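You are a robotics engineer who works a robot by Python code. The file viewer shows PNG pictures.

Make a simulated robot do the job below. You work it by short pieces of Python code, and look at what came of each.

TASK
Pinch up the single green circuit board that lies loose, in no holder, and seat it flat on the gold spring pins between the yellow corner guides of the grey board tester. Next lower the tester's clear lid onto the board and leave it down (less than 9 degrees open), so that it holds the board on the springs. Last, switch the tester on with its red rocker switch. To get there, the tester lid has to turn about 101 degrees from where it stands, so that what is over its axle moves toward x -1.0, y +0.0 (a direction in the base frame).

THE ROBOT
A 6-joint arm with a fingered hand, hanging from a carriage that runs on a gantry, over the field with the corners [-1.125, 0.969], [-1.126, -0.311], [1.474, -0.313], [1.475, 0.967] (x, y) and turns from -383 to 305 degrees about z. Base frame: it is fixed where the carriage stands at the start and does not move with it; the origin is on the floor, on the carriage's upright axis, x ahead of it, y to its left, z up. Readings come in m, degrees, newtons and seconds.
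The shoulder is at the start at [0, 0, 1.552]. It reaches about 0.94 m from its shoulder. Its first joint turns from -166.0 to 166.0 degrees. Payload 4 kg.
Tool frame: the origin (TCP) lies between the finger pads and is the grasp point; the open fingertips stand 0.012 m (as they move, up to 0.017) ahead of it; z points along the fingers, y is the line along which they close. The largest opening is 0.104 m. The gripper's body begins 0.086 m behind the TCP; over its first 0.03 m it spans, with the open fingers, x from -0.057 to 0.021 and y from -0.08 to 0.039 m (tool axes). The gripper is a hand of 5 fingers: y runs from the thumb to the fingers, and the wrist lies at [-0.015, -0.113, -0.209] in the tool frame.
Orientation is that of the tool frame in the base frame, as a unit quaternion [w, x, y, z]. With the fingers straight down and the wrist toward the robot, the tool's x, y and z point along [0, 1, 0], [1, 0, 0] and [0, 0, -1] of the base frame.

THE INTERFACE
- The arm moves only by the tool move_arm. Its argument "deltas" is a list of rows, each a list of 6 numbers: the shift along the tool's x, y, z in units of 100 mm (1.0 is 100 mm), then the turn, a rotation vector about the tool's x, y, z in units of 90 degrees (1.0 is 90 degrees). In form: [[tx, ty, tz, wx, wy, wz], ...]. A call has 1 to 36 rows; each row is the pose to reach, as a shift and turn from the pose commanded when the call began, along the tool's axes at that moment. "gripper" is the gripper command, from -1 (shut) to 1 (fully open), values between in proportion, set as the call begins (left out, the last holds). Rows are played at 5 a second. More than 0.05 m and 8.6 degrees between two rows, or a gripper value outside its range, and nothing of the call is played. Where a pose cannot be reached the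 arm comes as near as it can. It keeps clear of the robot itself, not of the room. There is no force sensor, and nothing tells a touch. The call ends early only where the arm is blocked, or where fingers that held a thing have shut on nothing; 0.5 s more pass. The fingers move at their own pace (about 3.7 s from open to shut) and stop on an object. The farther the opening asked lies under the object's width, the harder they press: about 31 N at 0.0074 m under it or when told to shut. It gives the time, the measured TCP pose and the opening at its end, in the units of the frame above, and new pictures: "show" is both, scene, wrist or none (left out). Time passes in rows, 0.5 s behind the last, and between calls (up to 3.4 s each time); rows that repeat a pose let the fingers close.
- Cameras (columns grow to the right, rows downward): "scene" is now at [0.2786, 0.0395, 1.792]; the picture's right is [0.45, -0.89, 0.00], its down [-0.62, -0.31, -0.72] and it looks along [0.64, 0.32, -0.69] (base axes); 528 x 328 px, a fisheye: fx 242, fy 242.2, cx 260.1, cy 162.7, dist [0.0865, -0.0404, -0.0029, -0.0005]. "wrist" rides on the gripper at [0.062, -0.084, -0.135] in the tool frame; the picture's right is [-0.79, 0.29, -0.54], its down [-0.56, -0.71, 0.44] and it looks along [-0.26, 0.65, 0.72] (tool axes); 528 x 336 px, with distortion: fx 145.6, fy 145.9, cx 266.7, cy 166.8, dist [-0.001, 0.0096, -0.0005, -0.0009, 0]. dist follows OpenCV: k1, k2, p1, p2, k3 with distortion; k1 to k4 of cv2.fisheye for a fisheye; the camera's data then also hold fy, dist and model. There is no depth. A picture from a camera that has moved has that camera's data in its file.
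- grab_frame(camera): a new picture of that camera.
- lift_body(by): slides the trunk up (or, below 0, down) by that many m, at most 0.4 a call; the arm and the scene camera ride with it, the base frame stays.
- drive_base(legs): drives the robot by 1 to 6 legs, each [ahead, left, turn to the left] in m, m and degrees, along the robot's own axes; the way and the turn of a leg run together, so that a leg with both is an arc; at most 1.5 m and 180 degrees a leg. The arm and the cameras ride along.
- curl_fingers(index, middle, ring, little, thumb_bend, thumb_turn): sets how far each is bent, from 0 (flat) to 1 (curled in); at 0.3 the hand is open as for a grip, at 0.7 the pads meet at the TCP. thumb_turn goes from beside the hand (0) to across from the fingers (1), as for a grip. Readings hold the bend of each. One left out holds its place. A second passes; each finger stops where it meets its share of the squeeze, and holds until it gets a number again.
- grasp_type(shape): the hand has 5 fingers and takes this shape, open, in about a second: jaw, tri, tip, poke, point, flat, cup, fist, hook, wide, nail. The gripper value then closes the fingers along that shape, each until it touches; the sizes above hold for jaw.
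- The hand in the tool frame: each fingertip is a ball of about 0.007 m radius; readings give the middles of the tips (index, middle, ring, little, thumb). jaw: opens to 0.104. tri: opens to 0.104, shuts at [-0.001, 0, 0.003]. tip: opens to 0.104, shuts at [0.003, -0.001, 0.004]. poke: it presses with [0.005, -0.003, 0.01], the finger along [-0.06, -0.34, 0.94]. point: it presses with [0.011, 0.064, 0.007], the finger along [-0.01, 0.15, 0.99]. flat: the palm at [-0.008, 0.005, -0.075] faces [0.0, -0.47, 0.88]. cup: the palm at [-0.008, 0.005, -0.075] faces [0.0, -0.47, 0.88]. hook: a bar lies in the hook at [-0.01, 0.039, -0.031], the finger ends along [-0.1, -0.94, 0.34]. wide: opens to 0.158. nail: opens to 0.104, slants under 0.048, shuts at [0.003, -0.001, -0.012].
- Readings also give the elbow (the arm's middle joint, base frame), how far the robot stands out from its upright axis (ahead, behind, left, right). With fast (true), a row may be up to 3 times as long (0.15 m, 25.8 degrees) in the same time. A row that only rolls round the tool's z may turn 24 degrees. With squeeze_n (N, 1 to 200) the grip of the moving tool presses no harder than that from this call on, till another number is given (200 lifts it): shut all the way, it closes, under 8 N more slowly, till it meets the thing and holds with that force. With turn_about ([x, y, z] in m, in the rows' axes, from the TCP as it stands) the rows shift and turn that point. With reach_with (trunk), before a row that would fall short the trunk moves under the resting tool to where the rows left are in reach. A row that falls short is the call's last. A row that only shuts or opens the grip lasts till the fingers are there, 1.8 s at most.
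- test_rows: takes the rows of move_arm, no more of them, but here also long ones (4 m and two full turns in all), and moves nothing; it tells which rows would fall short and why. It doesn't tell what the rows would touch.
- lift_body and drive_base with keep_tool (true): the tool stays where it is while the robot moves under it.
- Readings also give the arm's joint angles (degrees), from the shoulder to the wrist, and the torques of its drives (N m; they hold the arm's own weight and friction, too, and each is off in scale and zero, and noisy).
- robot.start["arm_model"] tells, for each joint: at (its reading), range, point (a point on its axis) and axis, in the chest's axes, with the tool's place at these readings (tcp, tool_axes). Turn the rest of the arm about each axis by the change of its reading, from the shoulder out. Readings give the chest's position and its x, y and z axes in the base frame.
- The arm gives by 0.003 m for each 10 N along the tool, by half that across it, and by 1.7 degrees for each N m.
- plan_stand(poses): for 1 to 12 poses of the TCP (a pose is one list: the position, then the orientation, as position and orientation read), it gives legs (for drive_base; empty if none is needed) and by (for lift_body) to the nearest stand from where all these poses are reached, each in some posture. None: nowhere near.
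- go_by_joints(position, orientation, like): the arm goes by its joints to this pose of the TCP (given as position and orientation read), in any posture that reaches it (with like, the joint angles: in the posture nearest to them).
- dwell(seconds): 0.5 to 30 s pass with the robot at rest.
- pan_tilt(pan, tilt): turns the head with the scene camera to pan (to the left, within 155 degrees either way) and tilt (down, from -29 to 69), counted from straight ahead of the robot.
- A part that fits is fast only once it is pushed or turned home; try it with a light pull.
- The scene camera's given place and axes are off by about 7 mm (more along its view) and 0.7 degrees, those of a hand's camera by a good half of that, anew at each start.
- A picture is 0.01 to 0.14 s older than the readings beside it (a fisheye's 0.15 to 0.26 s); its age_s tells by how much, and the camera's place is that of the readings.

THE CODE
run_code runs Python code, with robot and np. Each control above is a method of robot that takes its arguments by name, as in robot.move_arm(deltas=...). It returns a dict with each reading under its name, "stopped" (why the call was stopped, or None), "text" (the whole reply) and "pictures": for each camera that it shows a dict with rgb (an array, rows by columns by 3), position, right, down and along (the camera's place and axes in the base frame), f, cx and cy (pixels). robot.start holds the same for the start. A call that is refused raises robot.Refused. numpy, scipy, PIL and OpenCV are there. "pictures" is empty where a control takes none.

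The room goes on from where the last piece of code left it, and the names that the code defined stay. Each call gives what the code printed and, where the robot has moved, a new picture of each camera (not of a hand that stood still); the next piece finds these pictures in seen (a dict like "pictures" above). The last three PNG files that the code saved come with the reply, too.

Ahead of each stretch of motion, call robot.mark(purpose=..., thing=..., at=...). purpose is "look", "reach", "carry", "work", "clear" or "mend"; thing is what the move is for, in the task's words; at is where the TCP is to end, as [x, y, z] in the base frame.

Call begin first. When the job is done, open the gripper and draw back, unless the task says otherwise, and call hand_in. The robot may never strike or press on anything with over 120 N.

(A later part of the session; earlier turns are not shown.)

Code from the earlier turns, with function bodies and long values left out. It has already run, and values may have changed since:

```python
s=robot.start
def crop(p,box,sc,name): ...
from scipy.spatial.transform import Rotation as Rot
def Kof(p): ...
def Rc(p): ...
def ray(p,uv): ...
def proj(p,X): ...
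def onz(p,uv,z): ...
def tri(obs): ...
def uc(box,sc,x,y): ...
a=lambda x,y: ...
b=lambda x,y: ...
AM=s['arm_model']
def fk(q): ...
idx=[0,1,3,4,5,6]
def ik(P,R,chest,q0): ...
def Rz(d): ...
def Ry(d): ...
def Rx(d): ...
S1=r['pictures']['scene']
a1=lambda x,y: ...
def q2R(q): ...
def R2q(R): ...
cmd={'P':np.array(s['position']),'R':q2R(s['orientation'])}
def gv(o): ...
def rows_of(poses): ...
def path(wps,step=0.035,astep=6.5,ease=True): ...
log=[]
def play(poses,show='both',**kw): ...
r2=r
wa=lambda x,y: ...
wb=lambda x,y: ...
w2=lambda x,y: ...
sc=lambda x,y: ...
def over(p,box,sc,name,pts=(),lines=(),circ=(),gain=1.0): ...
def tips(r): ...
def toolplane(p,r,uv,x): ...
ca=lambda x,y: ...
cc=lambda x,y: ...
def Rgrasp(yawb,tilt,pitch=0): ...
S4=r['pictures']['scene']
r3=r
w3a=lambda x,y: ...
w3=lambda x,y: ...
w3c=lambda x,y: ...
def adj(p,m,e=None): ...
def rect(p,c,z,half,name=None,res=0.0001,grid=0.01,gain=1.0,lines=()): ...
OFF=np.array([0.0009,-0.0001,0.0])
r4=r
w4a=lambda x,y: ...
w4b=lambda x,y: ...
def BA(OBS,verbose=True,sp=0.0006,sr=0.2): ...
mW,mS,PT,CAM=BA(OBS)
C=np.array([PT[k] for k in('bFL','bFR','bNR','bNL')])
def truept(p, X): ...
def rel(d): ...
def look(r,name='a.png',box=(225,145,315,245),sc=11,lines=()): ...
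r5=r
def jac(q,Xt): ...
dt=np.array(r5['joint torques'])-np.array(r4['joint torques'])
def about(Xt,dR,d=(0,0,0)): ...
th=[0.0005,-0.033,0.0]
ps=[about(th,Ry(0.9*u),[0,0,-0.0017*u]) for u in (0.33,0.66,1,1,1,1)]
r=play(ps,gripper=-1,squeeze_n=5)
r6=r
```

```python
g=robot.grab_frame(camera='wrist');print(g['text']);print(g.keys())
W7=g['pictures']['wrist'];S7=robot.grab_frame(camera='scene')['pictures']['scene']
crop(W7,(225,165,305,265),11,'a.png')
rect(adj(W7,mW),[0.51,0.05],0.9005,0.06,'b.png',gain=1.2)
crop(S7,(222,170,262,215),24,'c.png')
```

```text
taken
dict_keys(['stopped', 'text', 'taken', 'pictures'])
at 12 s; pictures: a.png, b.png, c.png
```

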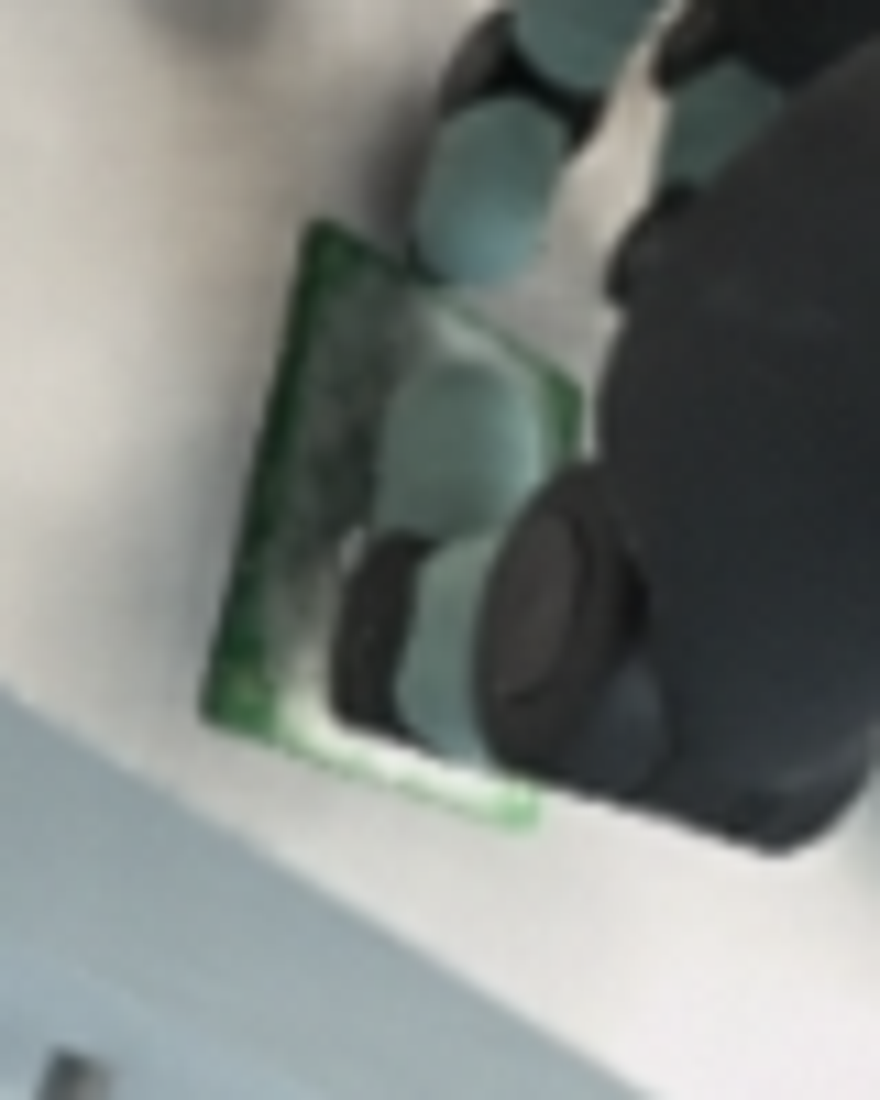

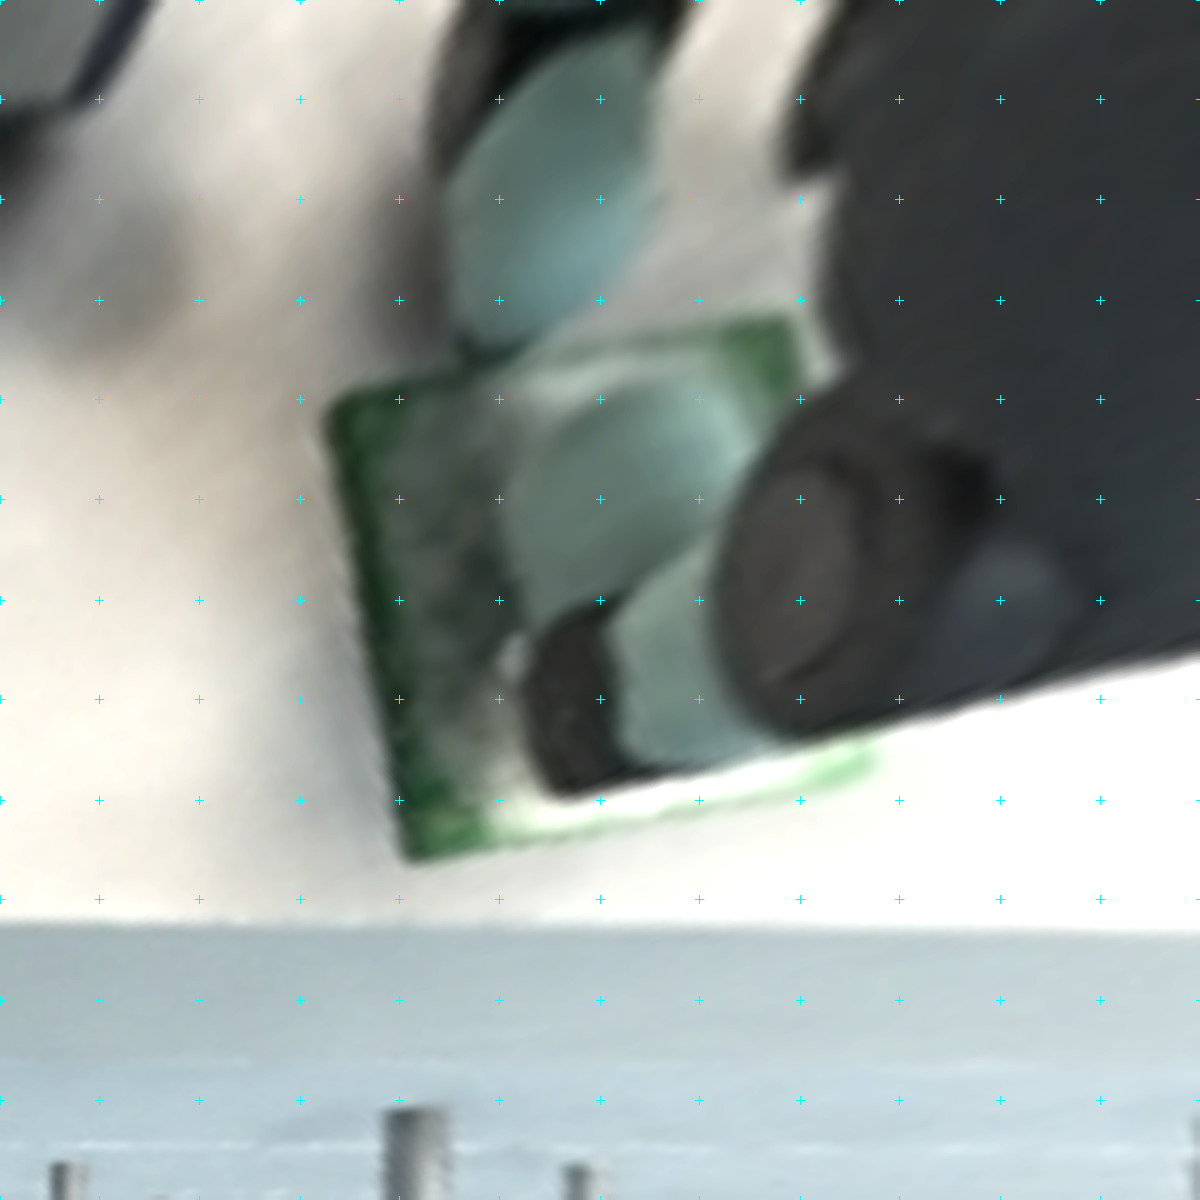

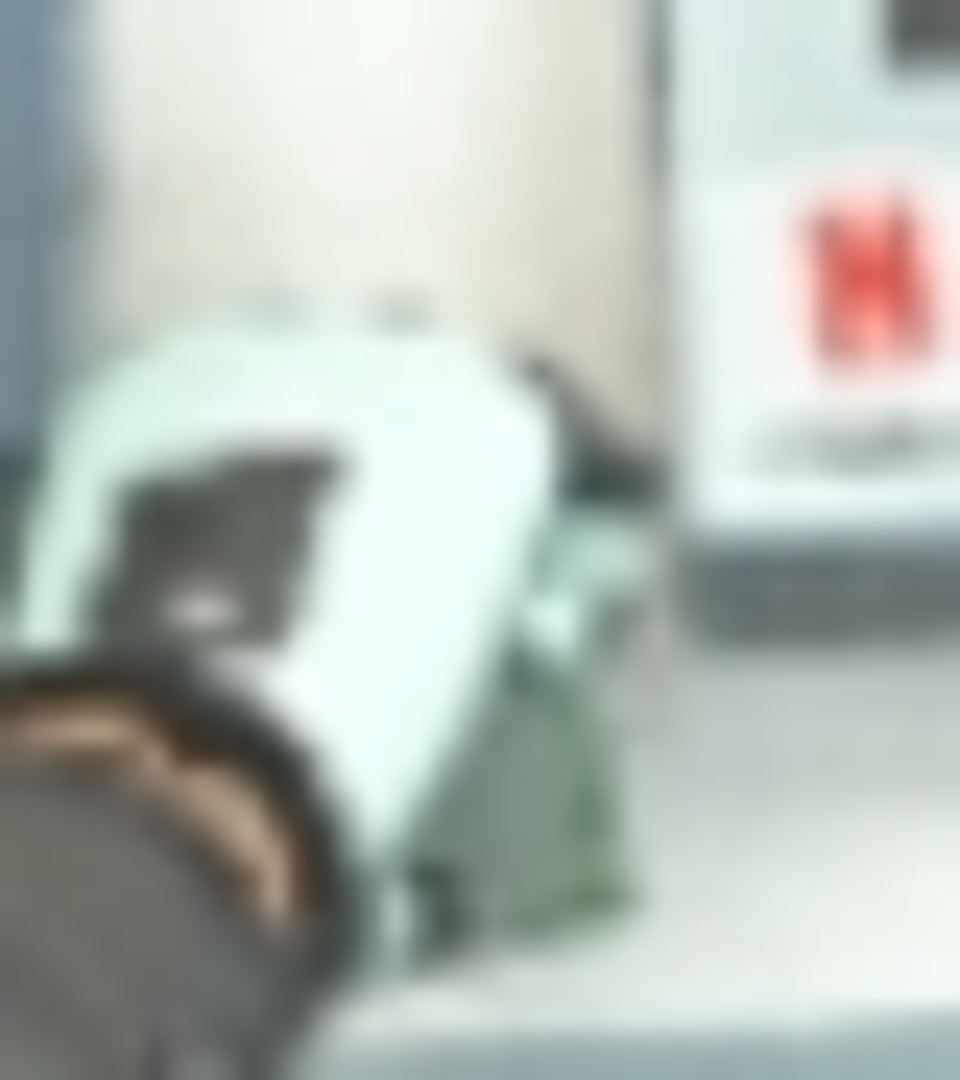

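```python
robot.mark(purpose="mend",thing="loose green circuit board",at=[0.511,0.045,0.897])
r=play([rel([0.001,0,0.005]),rel([0.001,0,0.011])],show='wrist')
Gt=np.array([0.0046,-0.001,-0.011])
def pose(G,R): return (np.array(G)-R@Gt-OFF,R)
ps=path([pose([0.514,0.058,0.924],Rgrasp(6,16)),pose([0.511,0.052,0.922],Rgrasp(8,5)),pose([0.511,0.050,0.917],Rgrasp(9,0))],step=0.008,astep=3.5)
for P,R in ps: print(P+R@np.array([-0.048,0.016,-0.042]))
rect(adj(r['pictures']['wrist'],mW),[0.51,0.05],0.9005,0.06,'b.png',gain=1.2)
```

```text
stopped None t 12.4 pos [0.5335, 0.055, 0.9094] err mm [ 0.6  0.8 -0.6] rot err [ 0.12 -0.29 -0.29]
  opening 0.0001
  bend [0.76, 0.94, 0.96, 0.97, 0.55, 1.0]
  fingertips [[0.0062, 0.0017, -0.0116], [-0.0102, -0.0043, -0.0486], [-0.0267, -0.0078, -0.0572], [-0.0418, -0.0103, -0.0625], [0.0, -0.0073, -0.0136]]
  joint angles [-21.6, 14.8, 0.0, 65.7, 39.4, -40.8, -19.7]
  joint torques [-0.51, 15.15, 0.1, 8.73, 0.32, 0.92, -0.08]
  chest position [-0.0006, -0.0003, 1.5523]
[0.5416 0.0207 0.9669]
[0.5349 0.0189 0.9682]
[0.5295 0.0167 0.9688]
[0.528  0.0132 0.9672]
[0.5276 0.009  0.9641]
[0.5277 0.0052 0.9604]
[0.5283 0.0021 0.9565]
[ 0.5289 -0.0002  0.9518]
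[ 0.5294 -0.0017  0.948 ]
at 12 s; pictures: scene, wrist, b.png
```

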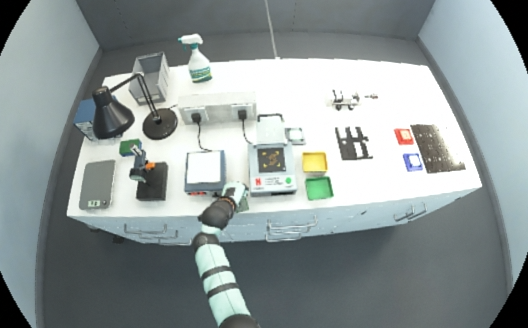

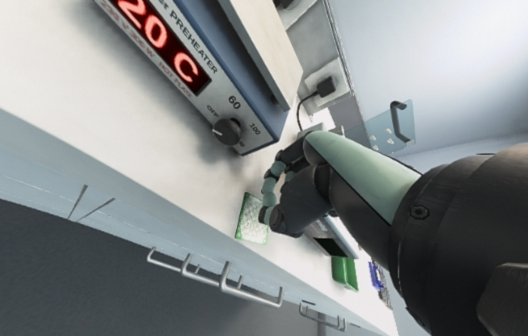

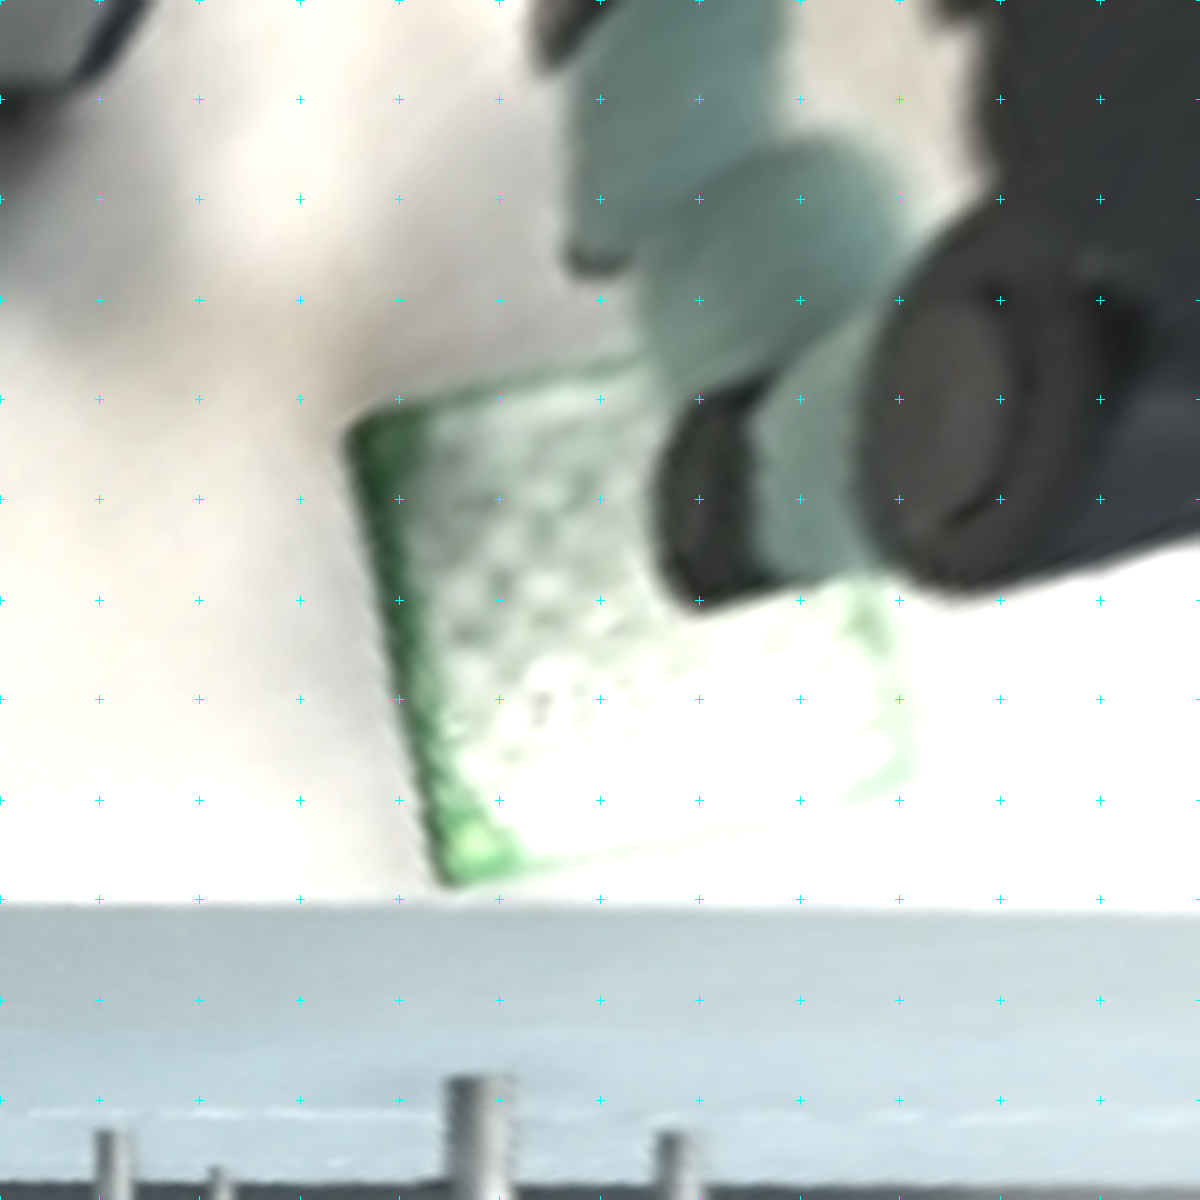

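```python
ps=path([pose([0.512,0.057,0.924],Rgrasp(6,16)),pose([0.508,0.050,0.922],Rgrasp(9,5)),pose([0.508,0.048,0.916],Rgrasp(11.5,0))],step=0.007,astep=3)
for P,R in ps[-3:]: print(P+R@np.array([-0.048,0.016,-0.042]))
r=play(ps,gripper=gv(0.052))
r8=r;W8=r['pictures']['wrist'];look(r)
rect(adj(W8,mW),[0.51,0.05],0.9005,0.06,'b.png',gain=1.0)
crop(r['pictures']['scene'],(222,170,272,220),20,'c.png')
```

```text
[ 0.5269 -0.0005  0.9544]
[ 0.5279 -0.0019  0.9503]
[ 0.5286 -0.0028  0.947 ]
stopped None t 15.3 pos [0.5058, 0.0458, 0.9071] err mm [-2.7  2.2  2.1] rot err [-0.7  -0.76 -0.13]
  opening 0.0524
  bend [0.57, 0.93, 0.95, 0.96, 0.38, 1.0]
  fingertips [[0.0098, 0.0321, -0.0086], [-0.0099, -0.0041, -0.0476], [-0.0257, -0.0072, -0.0552], [-0.0425, -0.0094, -0.0623], [0.0, -0.0338, -0.0101]]
  joint angles [-3.1, 5.7, 0.0, 79.1, -0.7, -47.0, -1.4]
  joint torques [3.57, 13.02, 0.21, 8.72, 2.02, 1.04, -0.08]
  chest position [-0.0012, 0.0, 1.5515]
tips [[0.5368 0.0584 0.916 ]
 [0.472  0.0431 0.9168]]
at 15 s; pictures: scene, wrist, a.png, b.png, c.png
```

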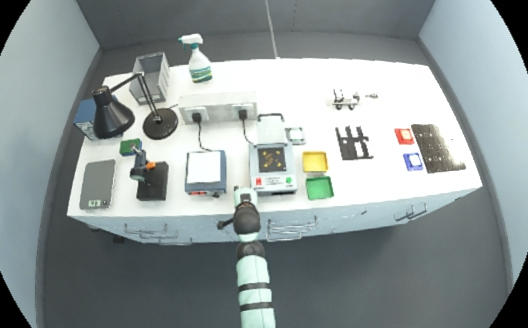

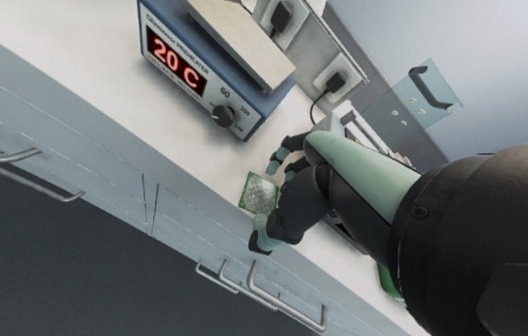

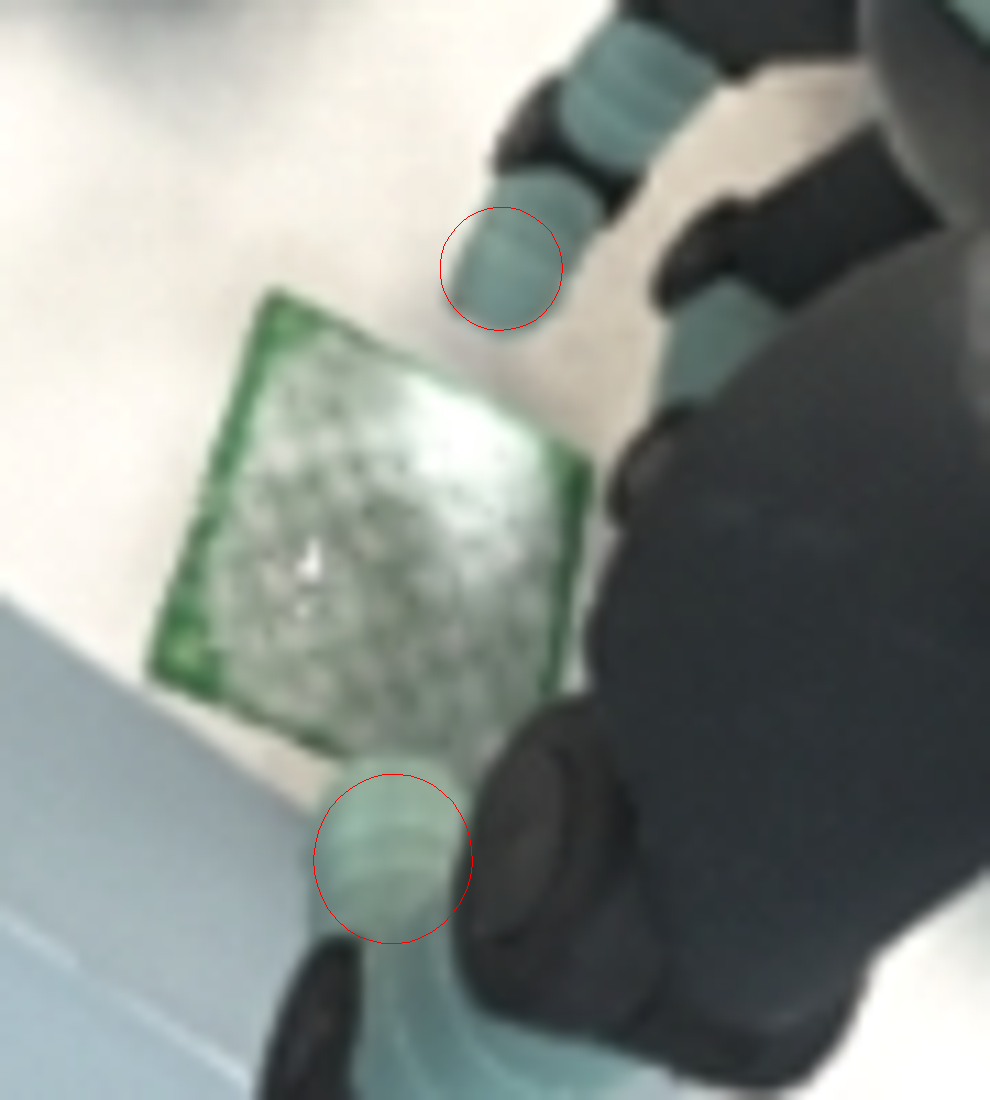

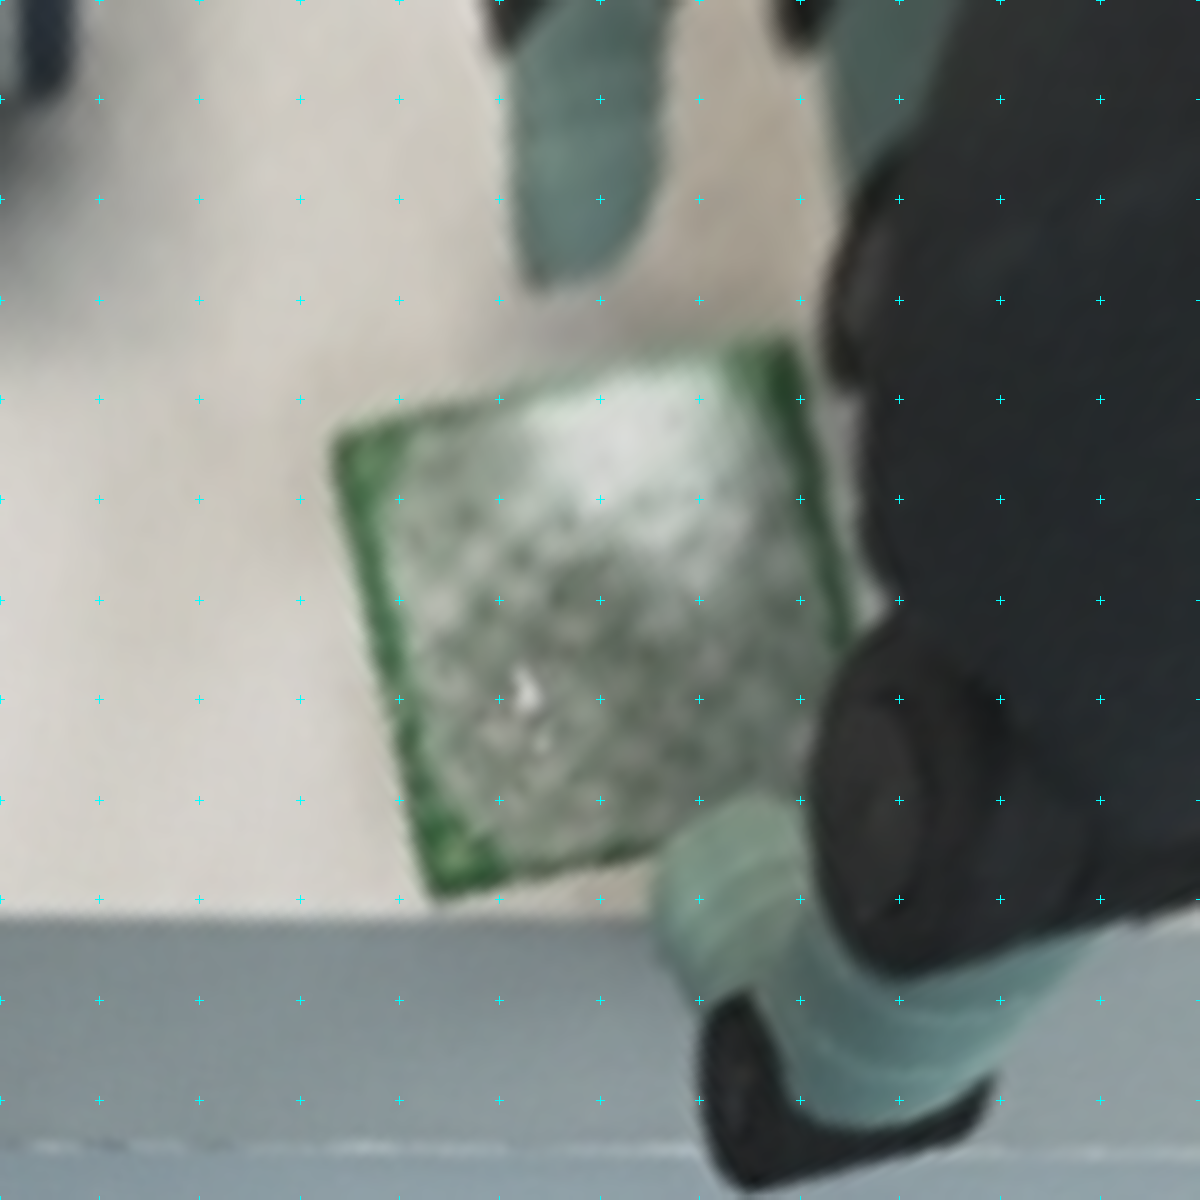

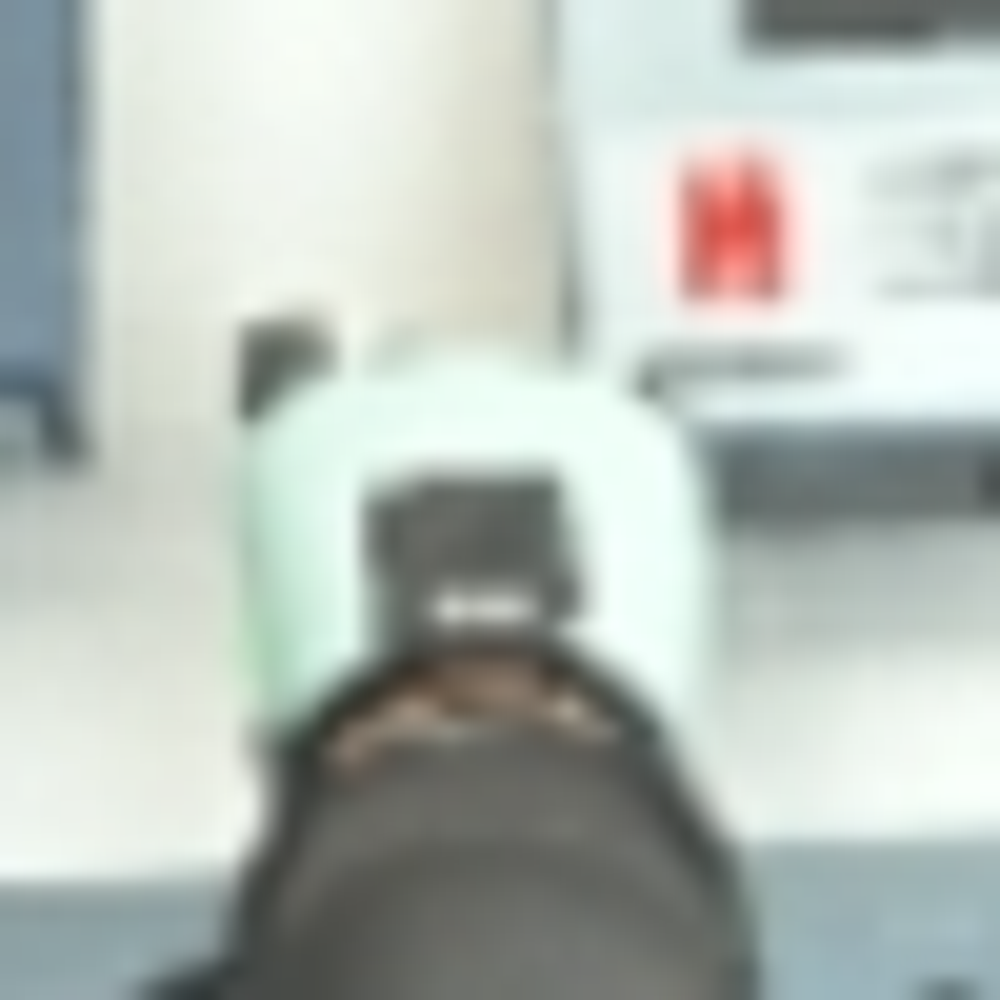

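```python
# gravity model fitted on the free readings
free=[s,r2,r3,r4,log[-2]]
def gravrows(q):
    cols=[]
    def frames(q):
        R=np.eye(3);t=np.zeros(3);F=[]
        for i in idx:
            ax=np.array(AM['axis'][i]);pt=np.array(AM['point'][i])
            Ri=Rot.from_rotvec(ax/np.linalg.norm(ax)*np.radians(q[i]-AM['at'][i])).as_matrix();t=R@(pt-Ri@pt)+t;R=R@Ri;F.append((R,t))
        return F
    def H(q):
        p,R,pts=fk(q);return np.array([pts[3][2],pts[4][2],pts[5][2],pts[6][2],p[2],R[2,0]*.02])
    A=np.zeros((7,6))
    for i in idx:
        q2=np.array(q,float);q2[i]+=.01;A[i]=(H(q2)-H(q))/np.radians(.01)
    return np.c_[A,np.eye(7)]
wt=1/np.array([.2,.25,1e3,.2,.07,.07,.04])
def fitgrav():
    A=np.vstack([gravrows(f['joint angles'])*wt[:,None] for f in free]);y=np.concatenate([np.array(f['joint torques'])*wt for f in free])
    return np.linalg.solve(A.T@A+1e-3*np.eye(13),A.T@y)
gp=fitgrav()
def dtau(r): return np.array(r['joint torques'])-gravrows(r['joint angles'])@gp
def force(r,Xt=(0.005,0,0)):
    J=jac(r['joint angles'],np.array(Xt));dt=dtau(r);F=np.linalg.lstsq(-J.T*wt[:,None],dt*wt,rcond=None)[0];return np.round(F,1),round(float(np.linalg.norm((-J.T@F-dt)*wt)),1)
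for f in free+[r5,r6]: print(np.round(dtau(f),2),force(f))
print(dtau(r8))
R8=q2R(r8['orientation'])
for Xt in([-0.035,0.038,-0.03],[-0.035,0.038,-0.05],[-0.05,0.03,-0.045]): print(Xt,force(r8,Xt),r8['position']+R8@np.array(Xt))
print('corner in tool',R8.T@(np.array([0.540,0.0105,0.955])-r8['position']))
S8=r8['pictures']['scene']
for S_ in (S1,S4,S8):
    im=S_['rgb'].astype(float)[172:192,280:298];w=np.clip(im[...,1]-im[...,0]-20,0,None);yy,xx=np.mgrid[172:192,280:298];print(onz(adj(S_,mS),[(w*xx).sum()/w.sum(),(w*yy).sum()/w.sum()],0.9666))
```

```text
[-0.15  0.09 -0.12 -0.06 -0.   -0.03  0.  ] (array([-0.1,  0. ,  0.2]), 0.9)
[-0.04 -0.11  0.01  0.16  0.01  0.03 -0.01] (array([ 0.1, -0.1, -0.2]), 0.9)
[ 0.18 -0.52 -0.06  0.29  0.01 -0.06 -0.02] (array([ 0.7,  0.1, -0.5]), 2.3)
[ 0.32  0.72  0.22 -0.03 -0.08  0.09  0.03] (array([-1.4,  0.1,  0.9]), 2.0)
[-0.31 -0.19  0.1  -0.36  0.07 -0.04 -0.01] (array([ 0.4, -0. ,  0.1]), 2.1)
[-0.04 -2.63  0.04 -2.03 -0.4  -0.44  0.03] (array([-2.3, -0.2,  7.3]), 1.6)
[-0.16  0.23 -0.28 -0.05 -0.   -0.01 -0.  ] (array([ 0.2, -0.2, -0.3]), 1.0)
[ 3.77    0.9152  0.2099 -1.3126  2.0606  0.098   0.0512]
[-0.035, 0.038, -0.03] (array([-6.6,  7.8,  5.8]), 4.2) [0.5462 0.0145 0.938 ]
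[-0.035, 0.038, -0.05] (array([-7.3,  7.7,  6. ]), 5.1) [0.546  0.0148 0.958 ]
[-0.05, 0.03, -0.045] (array([-6.6,  8.3,  5.6]), 5.0) [ 0.5393 -0.0009  0.9531]
corner in tool [-0.0387  0.0317 -0.047 ]
[ 0.5687 -0.1271  0.9666]
[ 0.5705 -0.1266  0.9666]
[ 0.5702 -0.1264  0.9666]
at 15 s; pictures: none, as the robot has not moved
```

```python
ps=path([pose([0.5062,0.0555,0.9135],Rgrasp(9,5))],step=0.004,astep=2.5)
r=play(ps)
r9=r;W9=r['pictures']['wrist'];look(r);print(force(r),dtau(r))
T=tips(r)
def circ2(c,rad): return [[c[0]+rad*np.cos(t),c[1]+rad*np.sin(t)] for t in np.linspace(0,2*np.pi,30)]
rect(adj(W9,mW),[0.51,0.05],0.9005,0.06,'b.png',lines=[circ2(T[0],.007),circ2(T[4],.007)])
```

```text
stopped None t 16.4 pos [0.507, 0.0489, 0.904] err mm [ 0.4 -1.2  1. ] rot err [ 0.26 -0.15 -0.38]
  opening 0.0524
  bend [0.57, 0.93, 0.95, 0.96, 0.38, 1.0]
  fingertips [[0.0098, 0.0321, -0.0086], [-0.0099, -0.0041, -0.0476], [-0.0257, -0.0072, -0.0552], [-0.042, -0.0082, -0.062], [0.0, -0.0338, -0.0101]]
  joint angles [-9.2, 6.1, 0.0, 78.0, 11.8, -46.3, -5.9]
  joint torques [-0.23, 13.32, 0.22, 9.79, -0.08, 0.79, -0.11]
  chest position [0.0003, -0.0001, 1.5526]
tips [[0.5386 0.0606 0.9122]
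 [0.4731 0.0485 0.9136]]
(array([ 0.2, -0.4, -0.5]), 4.9) [-0.03    1.1428  0.2199 -0.1275 -0.101  -0.1571  0.0075]
at 16 s; pictures: scene, wrist, a.png, b.png
```

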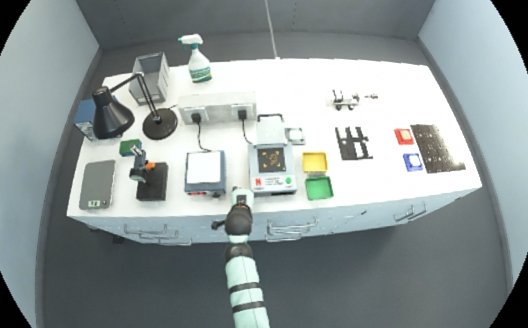

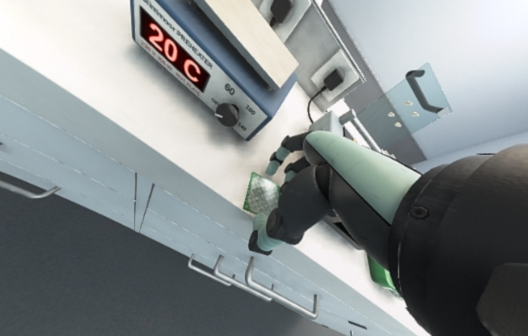

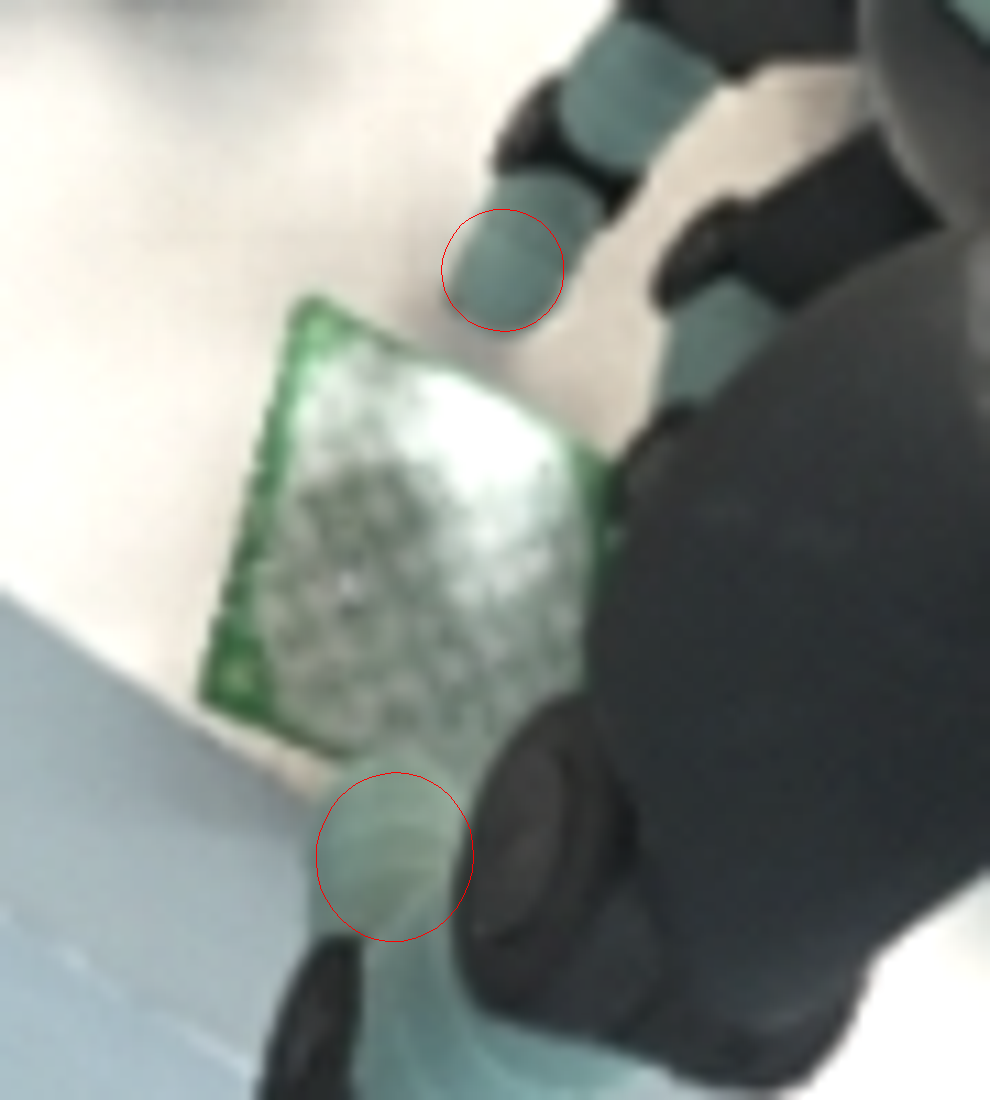

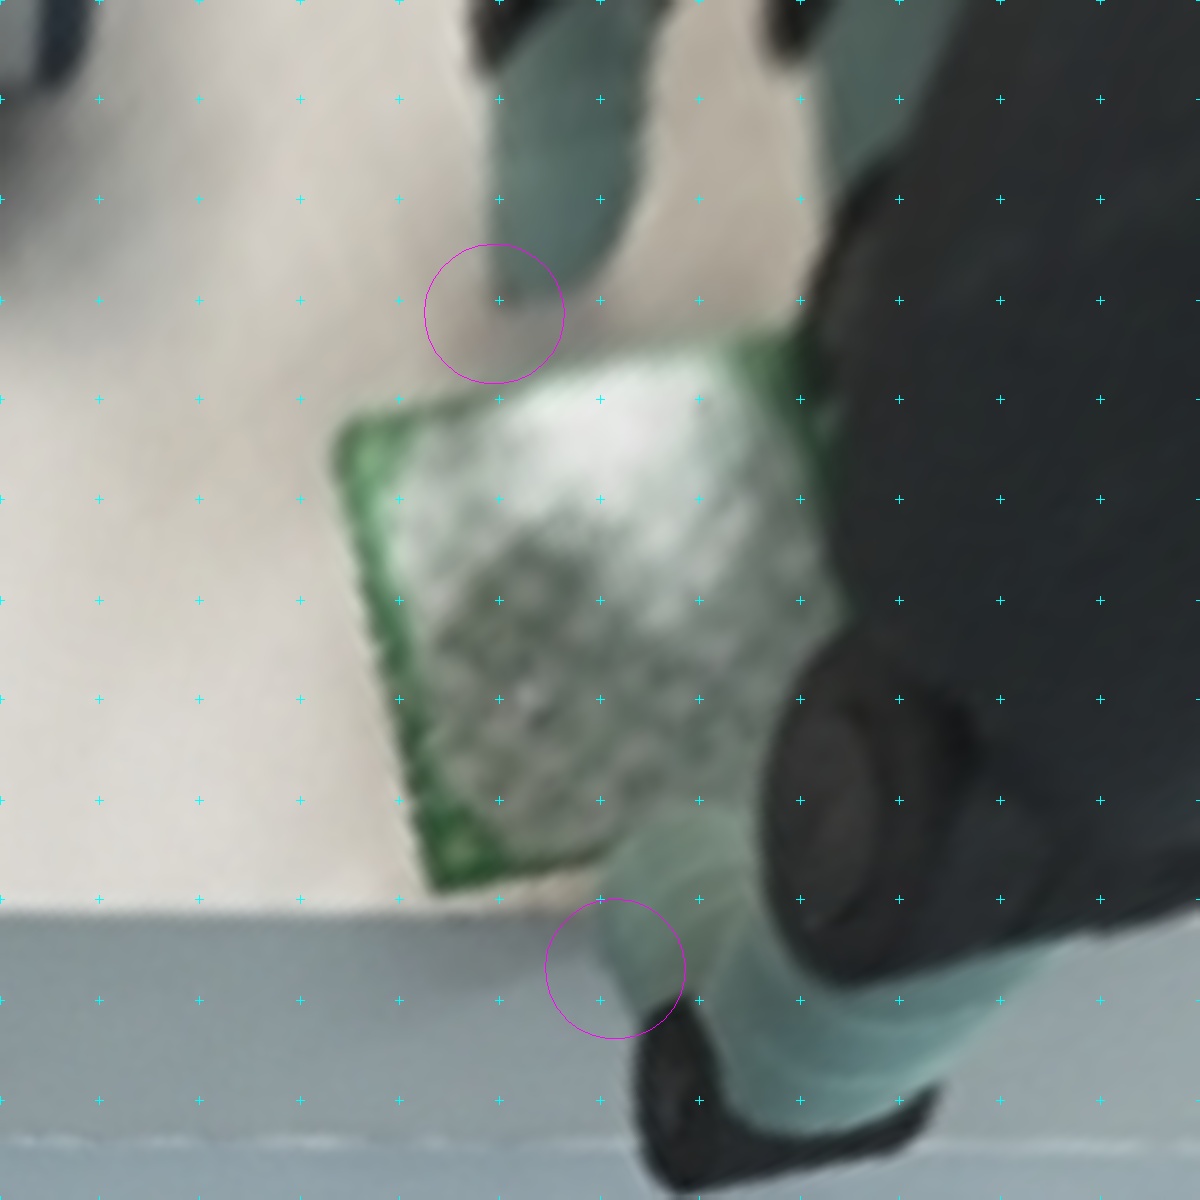

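```python
free.append(r9);gp=fitgrav()
robot.mark(purpose="reach",thing="loose green circuit board",at=[0.508,0.050,0.897])
r=play([rel([0.0013,0.0008,-0.002]),rel([0.0013,0.0008,-0.005]),rel([0.0010,0.0008,-0.0075])])
r10=r;W10=r['pictures']['wrist'];look(r);print(force(r),force(r,[0.01,0.03,0]),force(r,[0,-0.03,0]),np.array(r['joint torques'])-r9['joint torques'])
T=tips(r)
rect(adj(W10,mW),[0.51,0.05],0.9005,0.06,'b.png',lines=[circ2(T[0],.007),circ2(T[4],.007)])
```

```text
stopped None t 17.5 pos [0.51, 0.0515, 0.8995] err mm [2.4 0.6 4. ] rot err [ 0.34 -0.23 -0.46]
  opening 0.0518
  bend [0.58, 0.93, 0.95, 0.96, 0.38, 1.0]
  fingertips [[0.0098, 0.0308, -0.0101], [-0.0099, -0.0041, -0.0476], [-0.0257, -0.0072, -0.0552], [-0.0419, -0.0099, -0.0618], [0.0, -0.0338, -0.0101]]
  joint angles [-9.5, 6.4, 0.0, 76.6, 11.8, -45.0, -5.4]
  joint torques [-0.08, 10.74, -0.04, 7.59, -0.35, 0.31, -0.12]
  chest position [0.0003, -0.0002, 1.5527]
tips [[0.5403 0.0632 0.9092]
 [0.4761 0.0511 0.9091]]
(array([-0.4, -0.9,  5.7]), 3.5) (array([-1.2, -0.9,  5.9]), 3.5) (array([ 0.4, -0.8,  5.2]), 4.0) [ 0.15 -2.58 -0.26 -2.2  -0.27 -0.48 -0.01]
at 17 s; pictures: scene, wrist, a.png, b.png
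```

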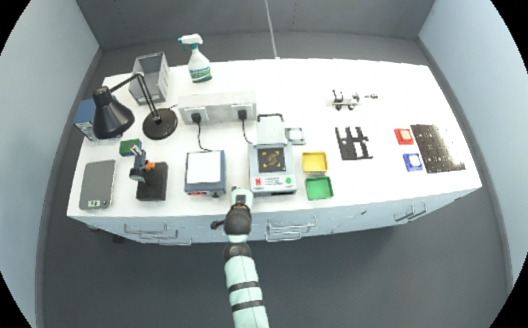

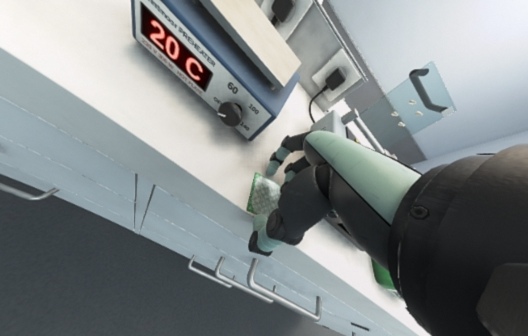

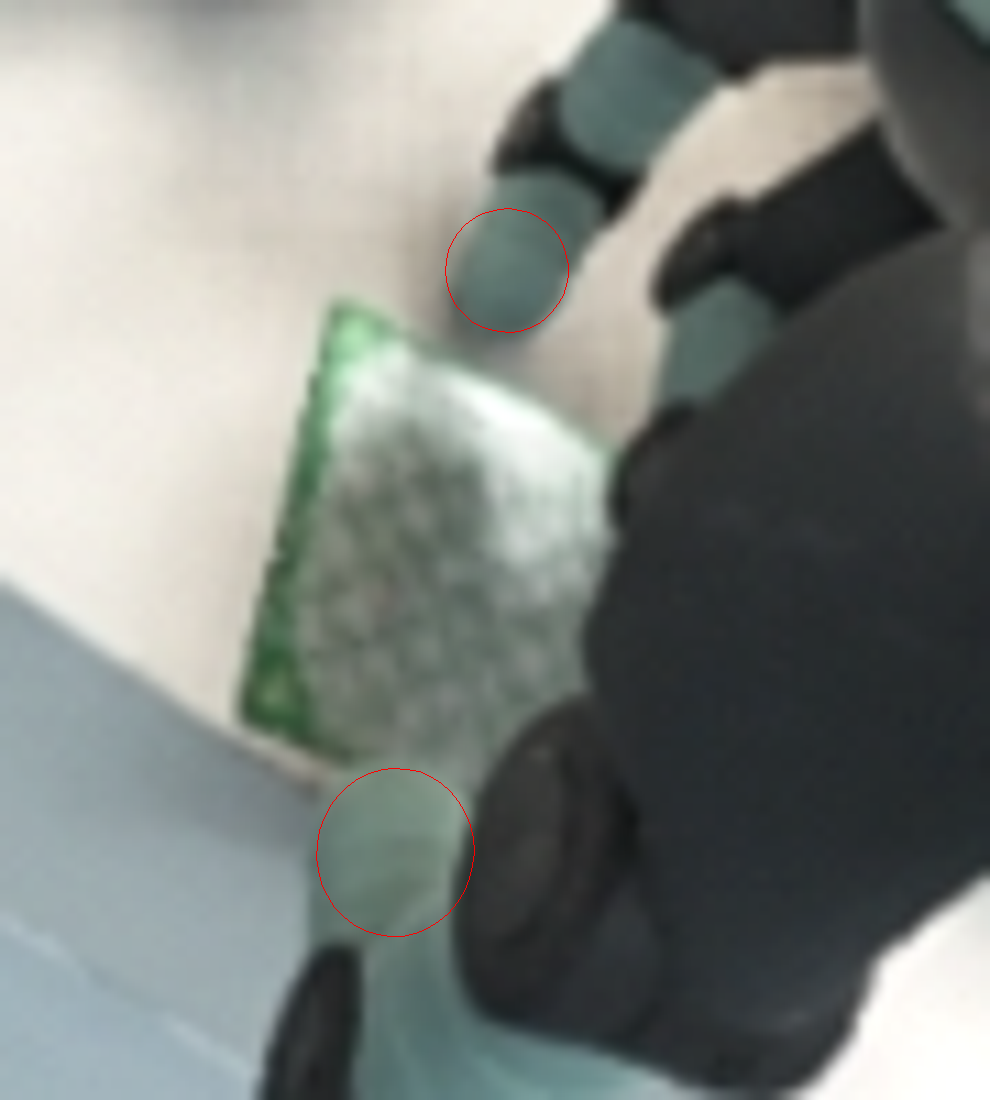

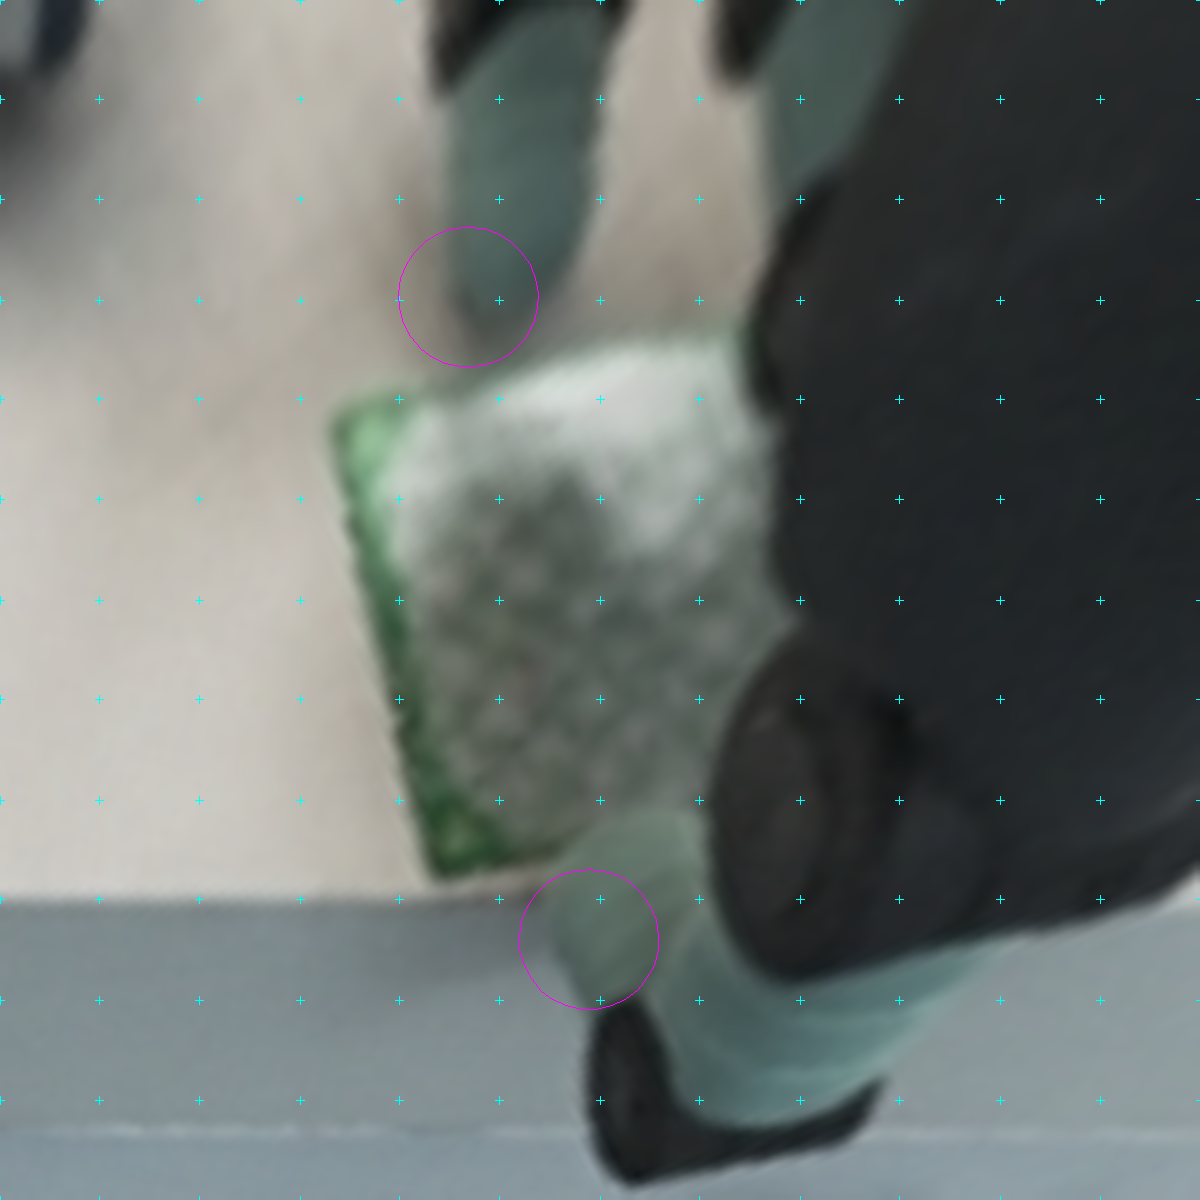

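```python
ix=[0.009,0.027,-0.002]
ps=[about(ix,Ry(-0.7*u),[0,0,-0.0007*u]) for u in (0.6,1,1,1,1)]
r=play(ps,gripper=gv(0.036),squeeze_n=5)
r11=r;W11=r['pictures']['wrist'];look(r);print(force(r))
T=tips(r)
rect(adj(W11,mW),[0.51,0.05],0.9005,0.06,'b.png',lines=[circ2(T[0],.007),circ2(T[4],.007)])
```

```text
stopped None t 19.0 pos [0.507, 0.0511, 0.8941] err mm [-0.7  0.2 -0.3] rot err [0.18 0.   0.13]
  opening 0.0446
  bend [0.68, 0.98, 1.0, 1.0, 0.38, 1.0]
  fingertips [[0.0082, 0.0233, -0.0126], [-0.0101, -0.0038, -0.0553], [-0.0255, -0.0063, -0.0617], [-0.0422, -0.0093, -0.068], [-0.0001, -0.0332, -0.0102]]
  joint angles [-9.1, 6.1, 0.0, 76.2, 10.8, -44.0, -5.3]
  joint torques [0.25, 12.87, 0.33, 9.39, 0.04, 1.31, -0.13]
  chest position [-0.0001, -0.0, 1.5526]
tips [[0.5296 0.0614 0.9065]
 [0.4736 0.0503 0.9035]]
(array([-3.4,  0.3,  3.6]), 3.2)
at 19 s; pictures: scene, wrist, a.png, b.png
```

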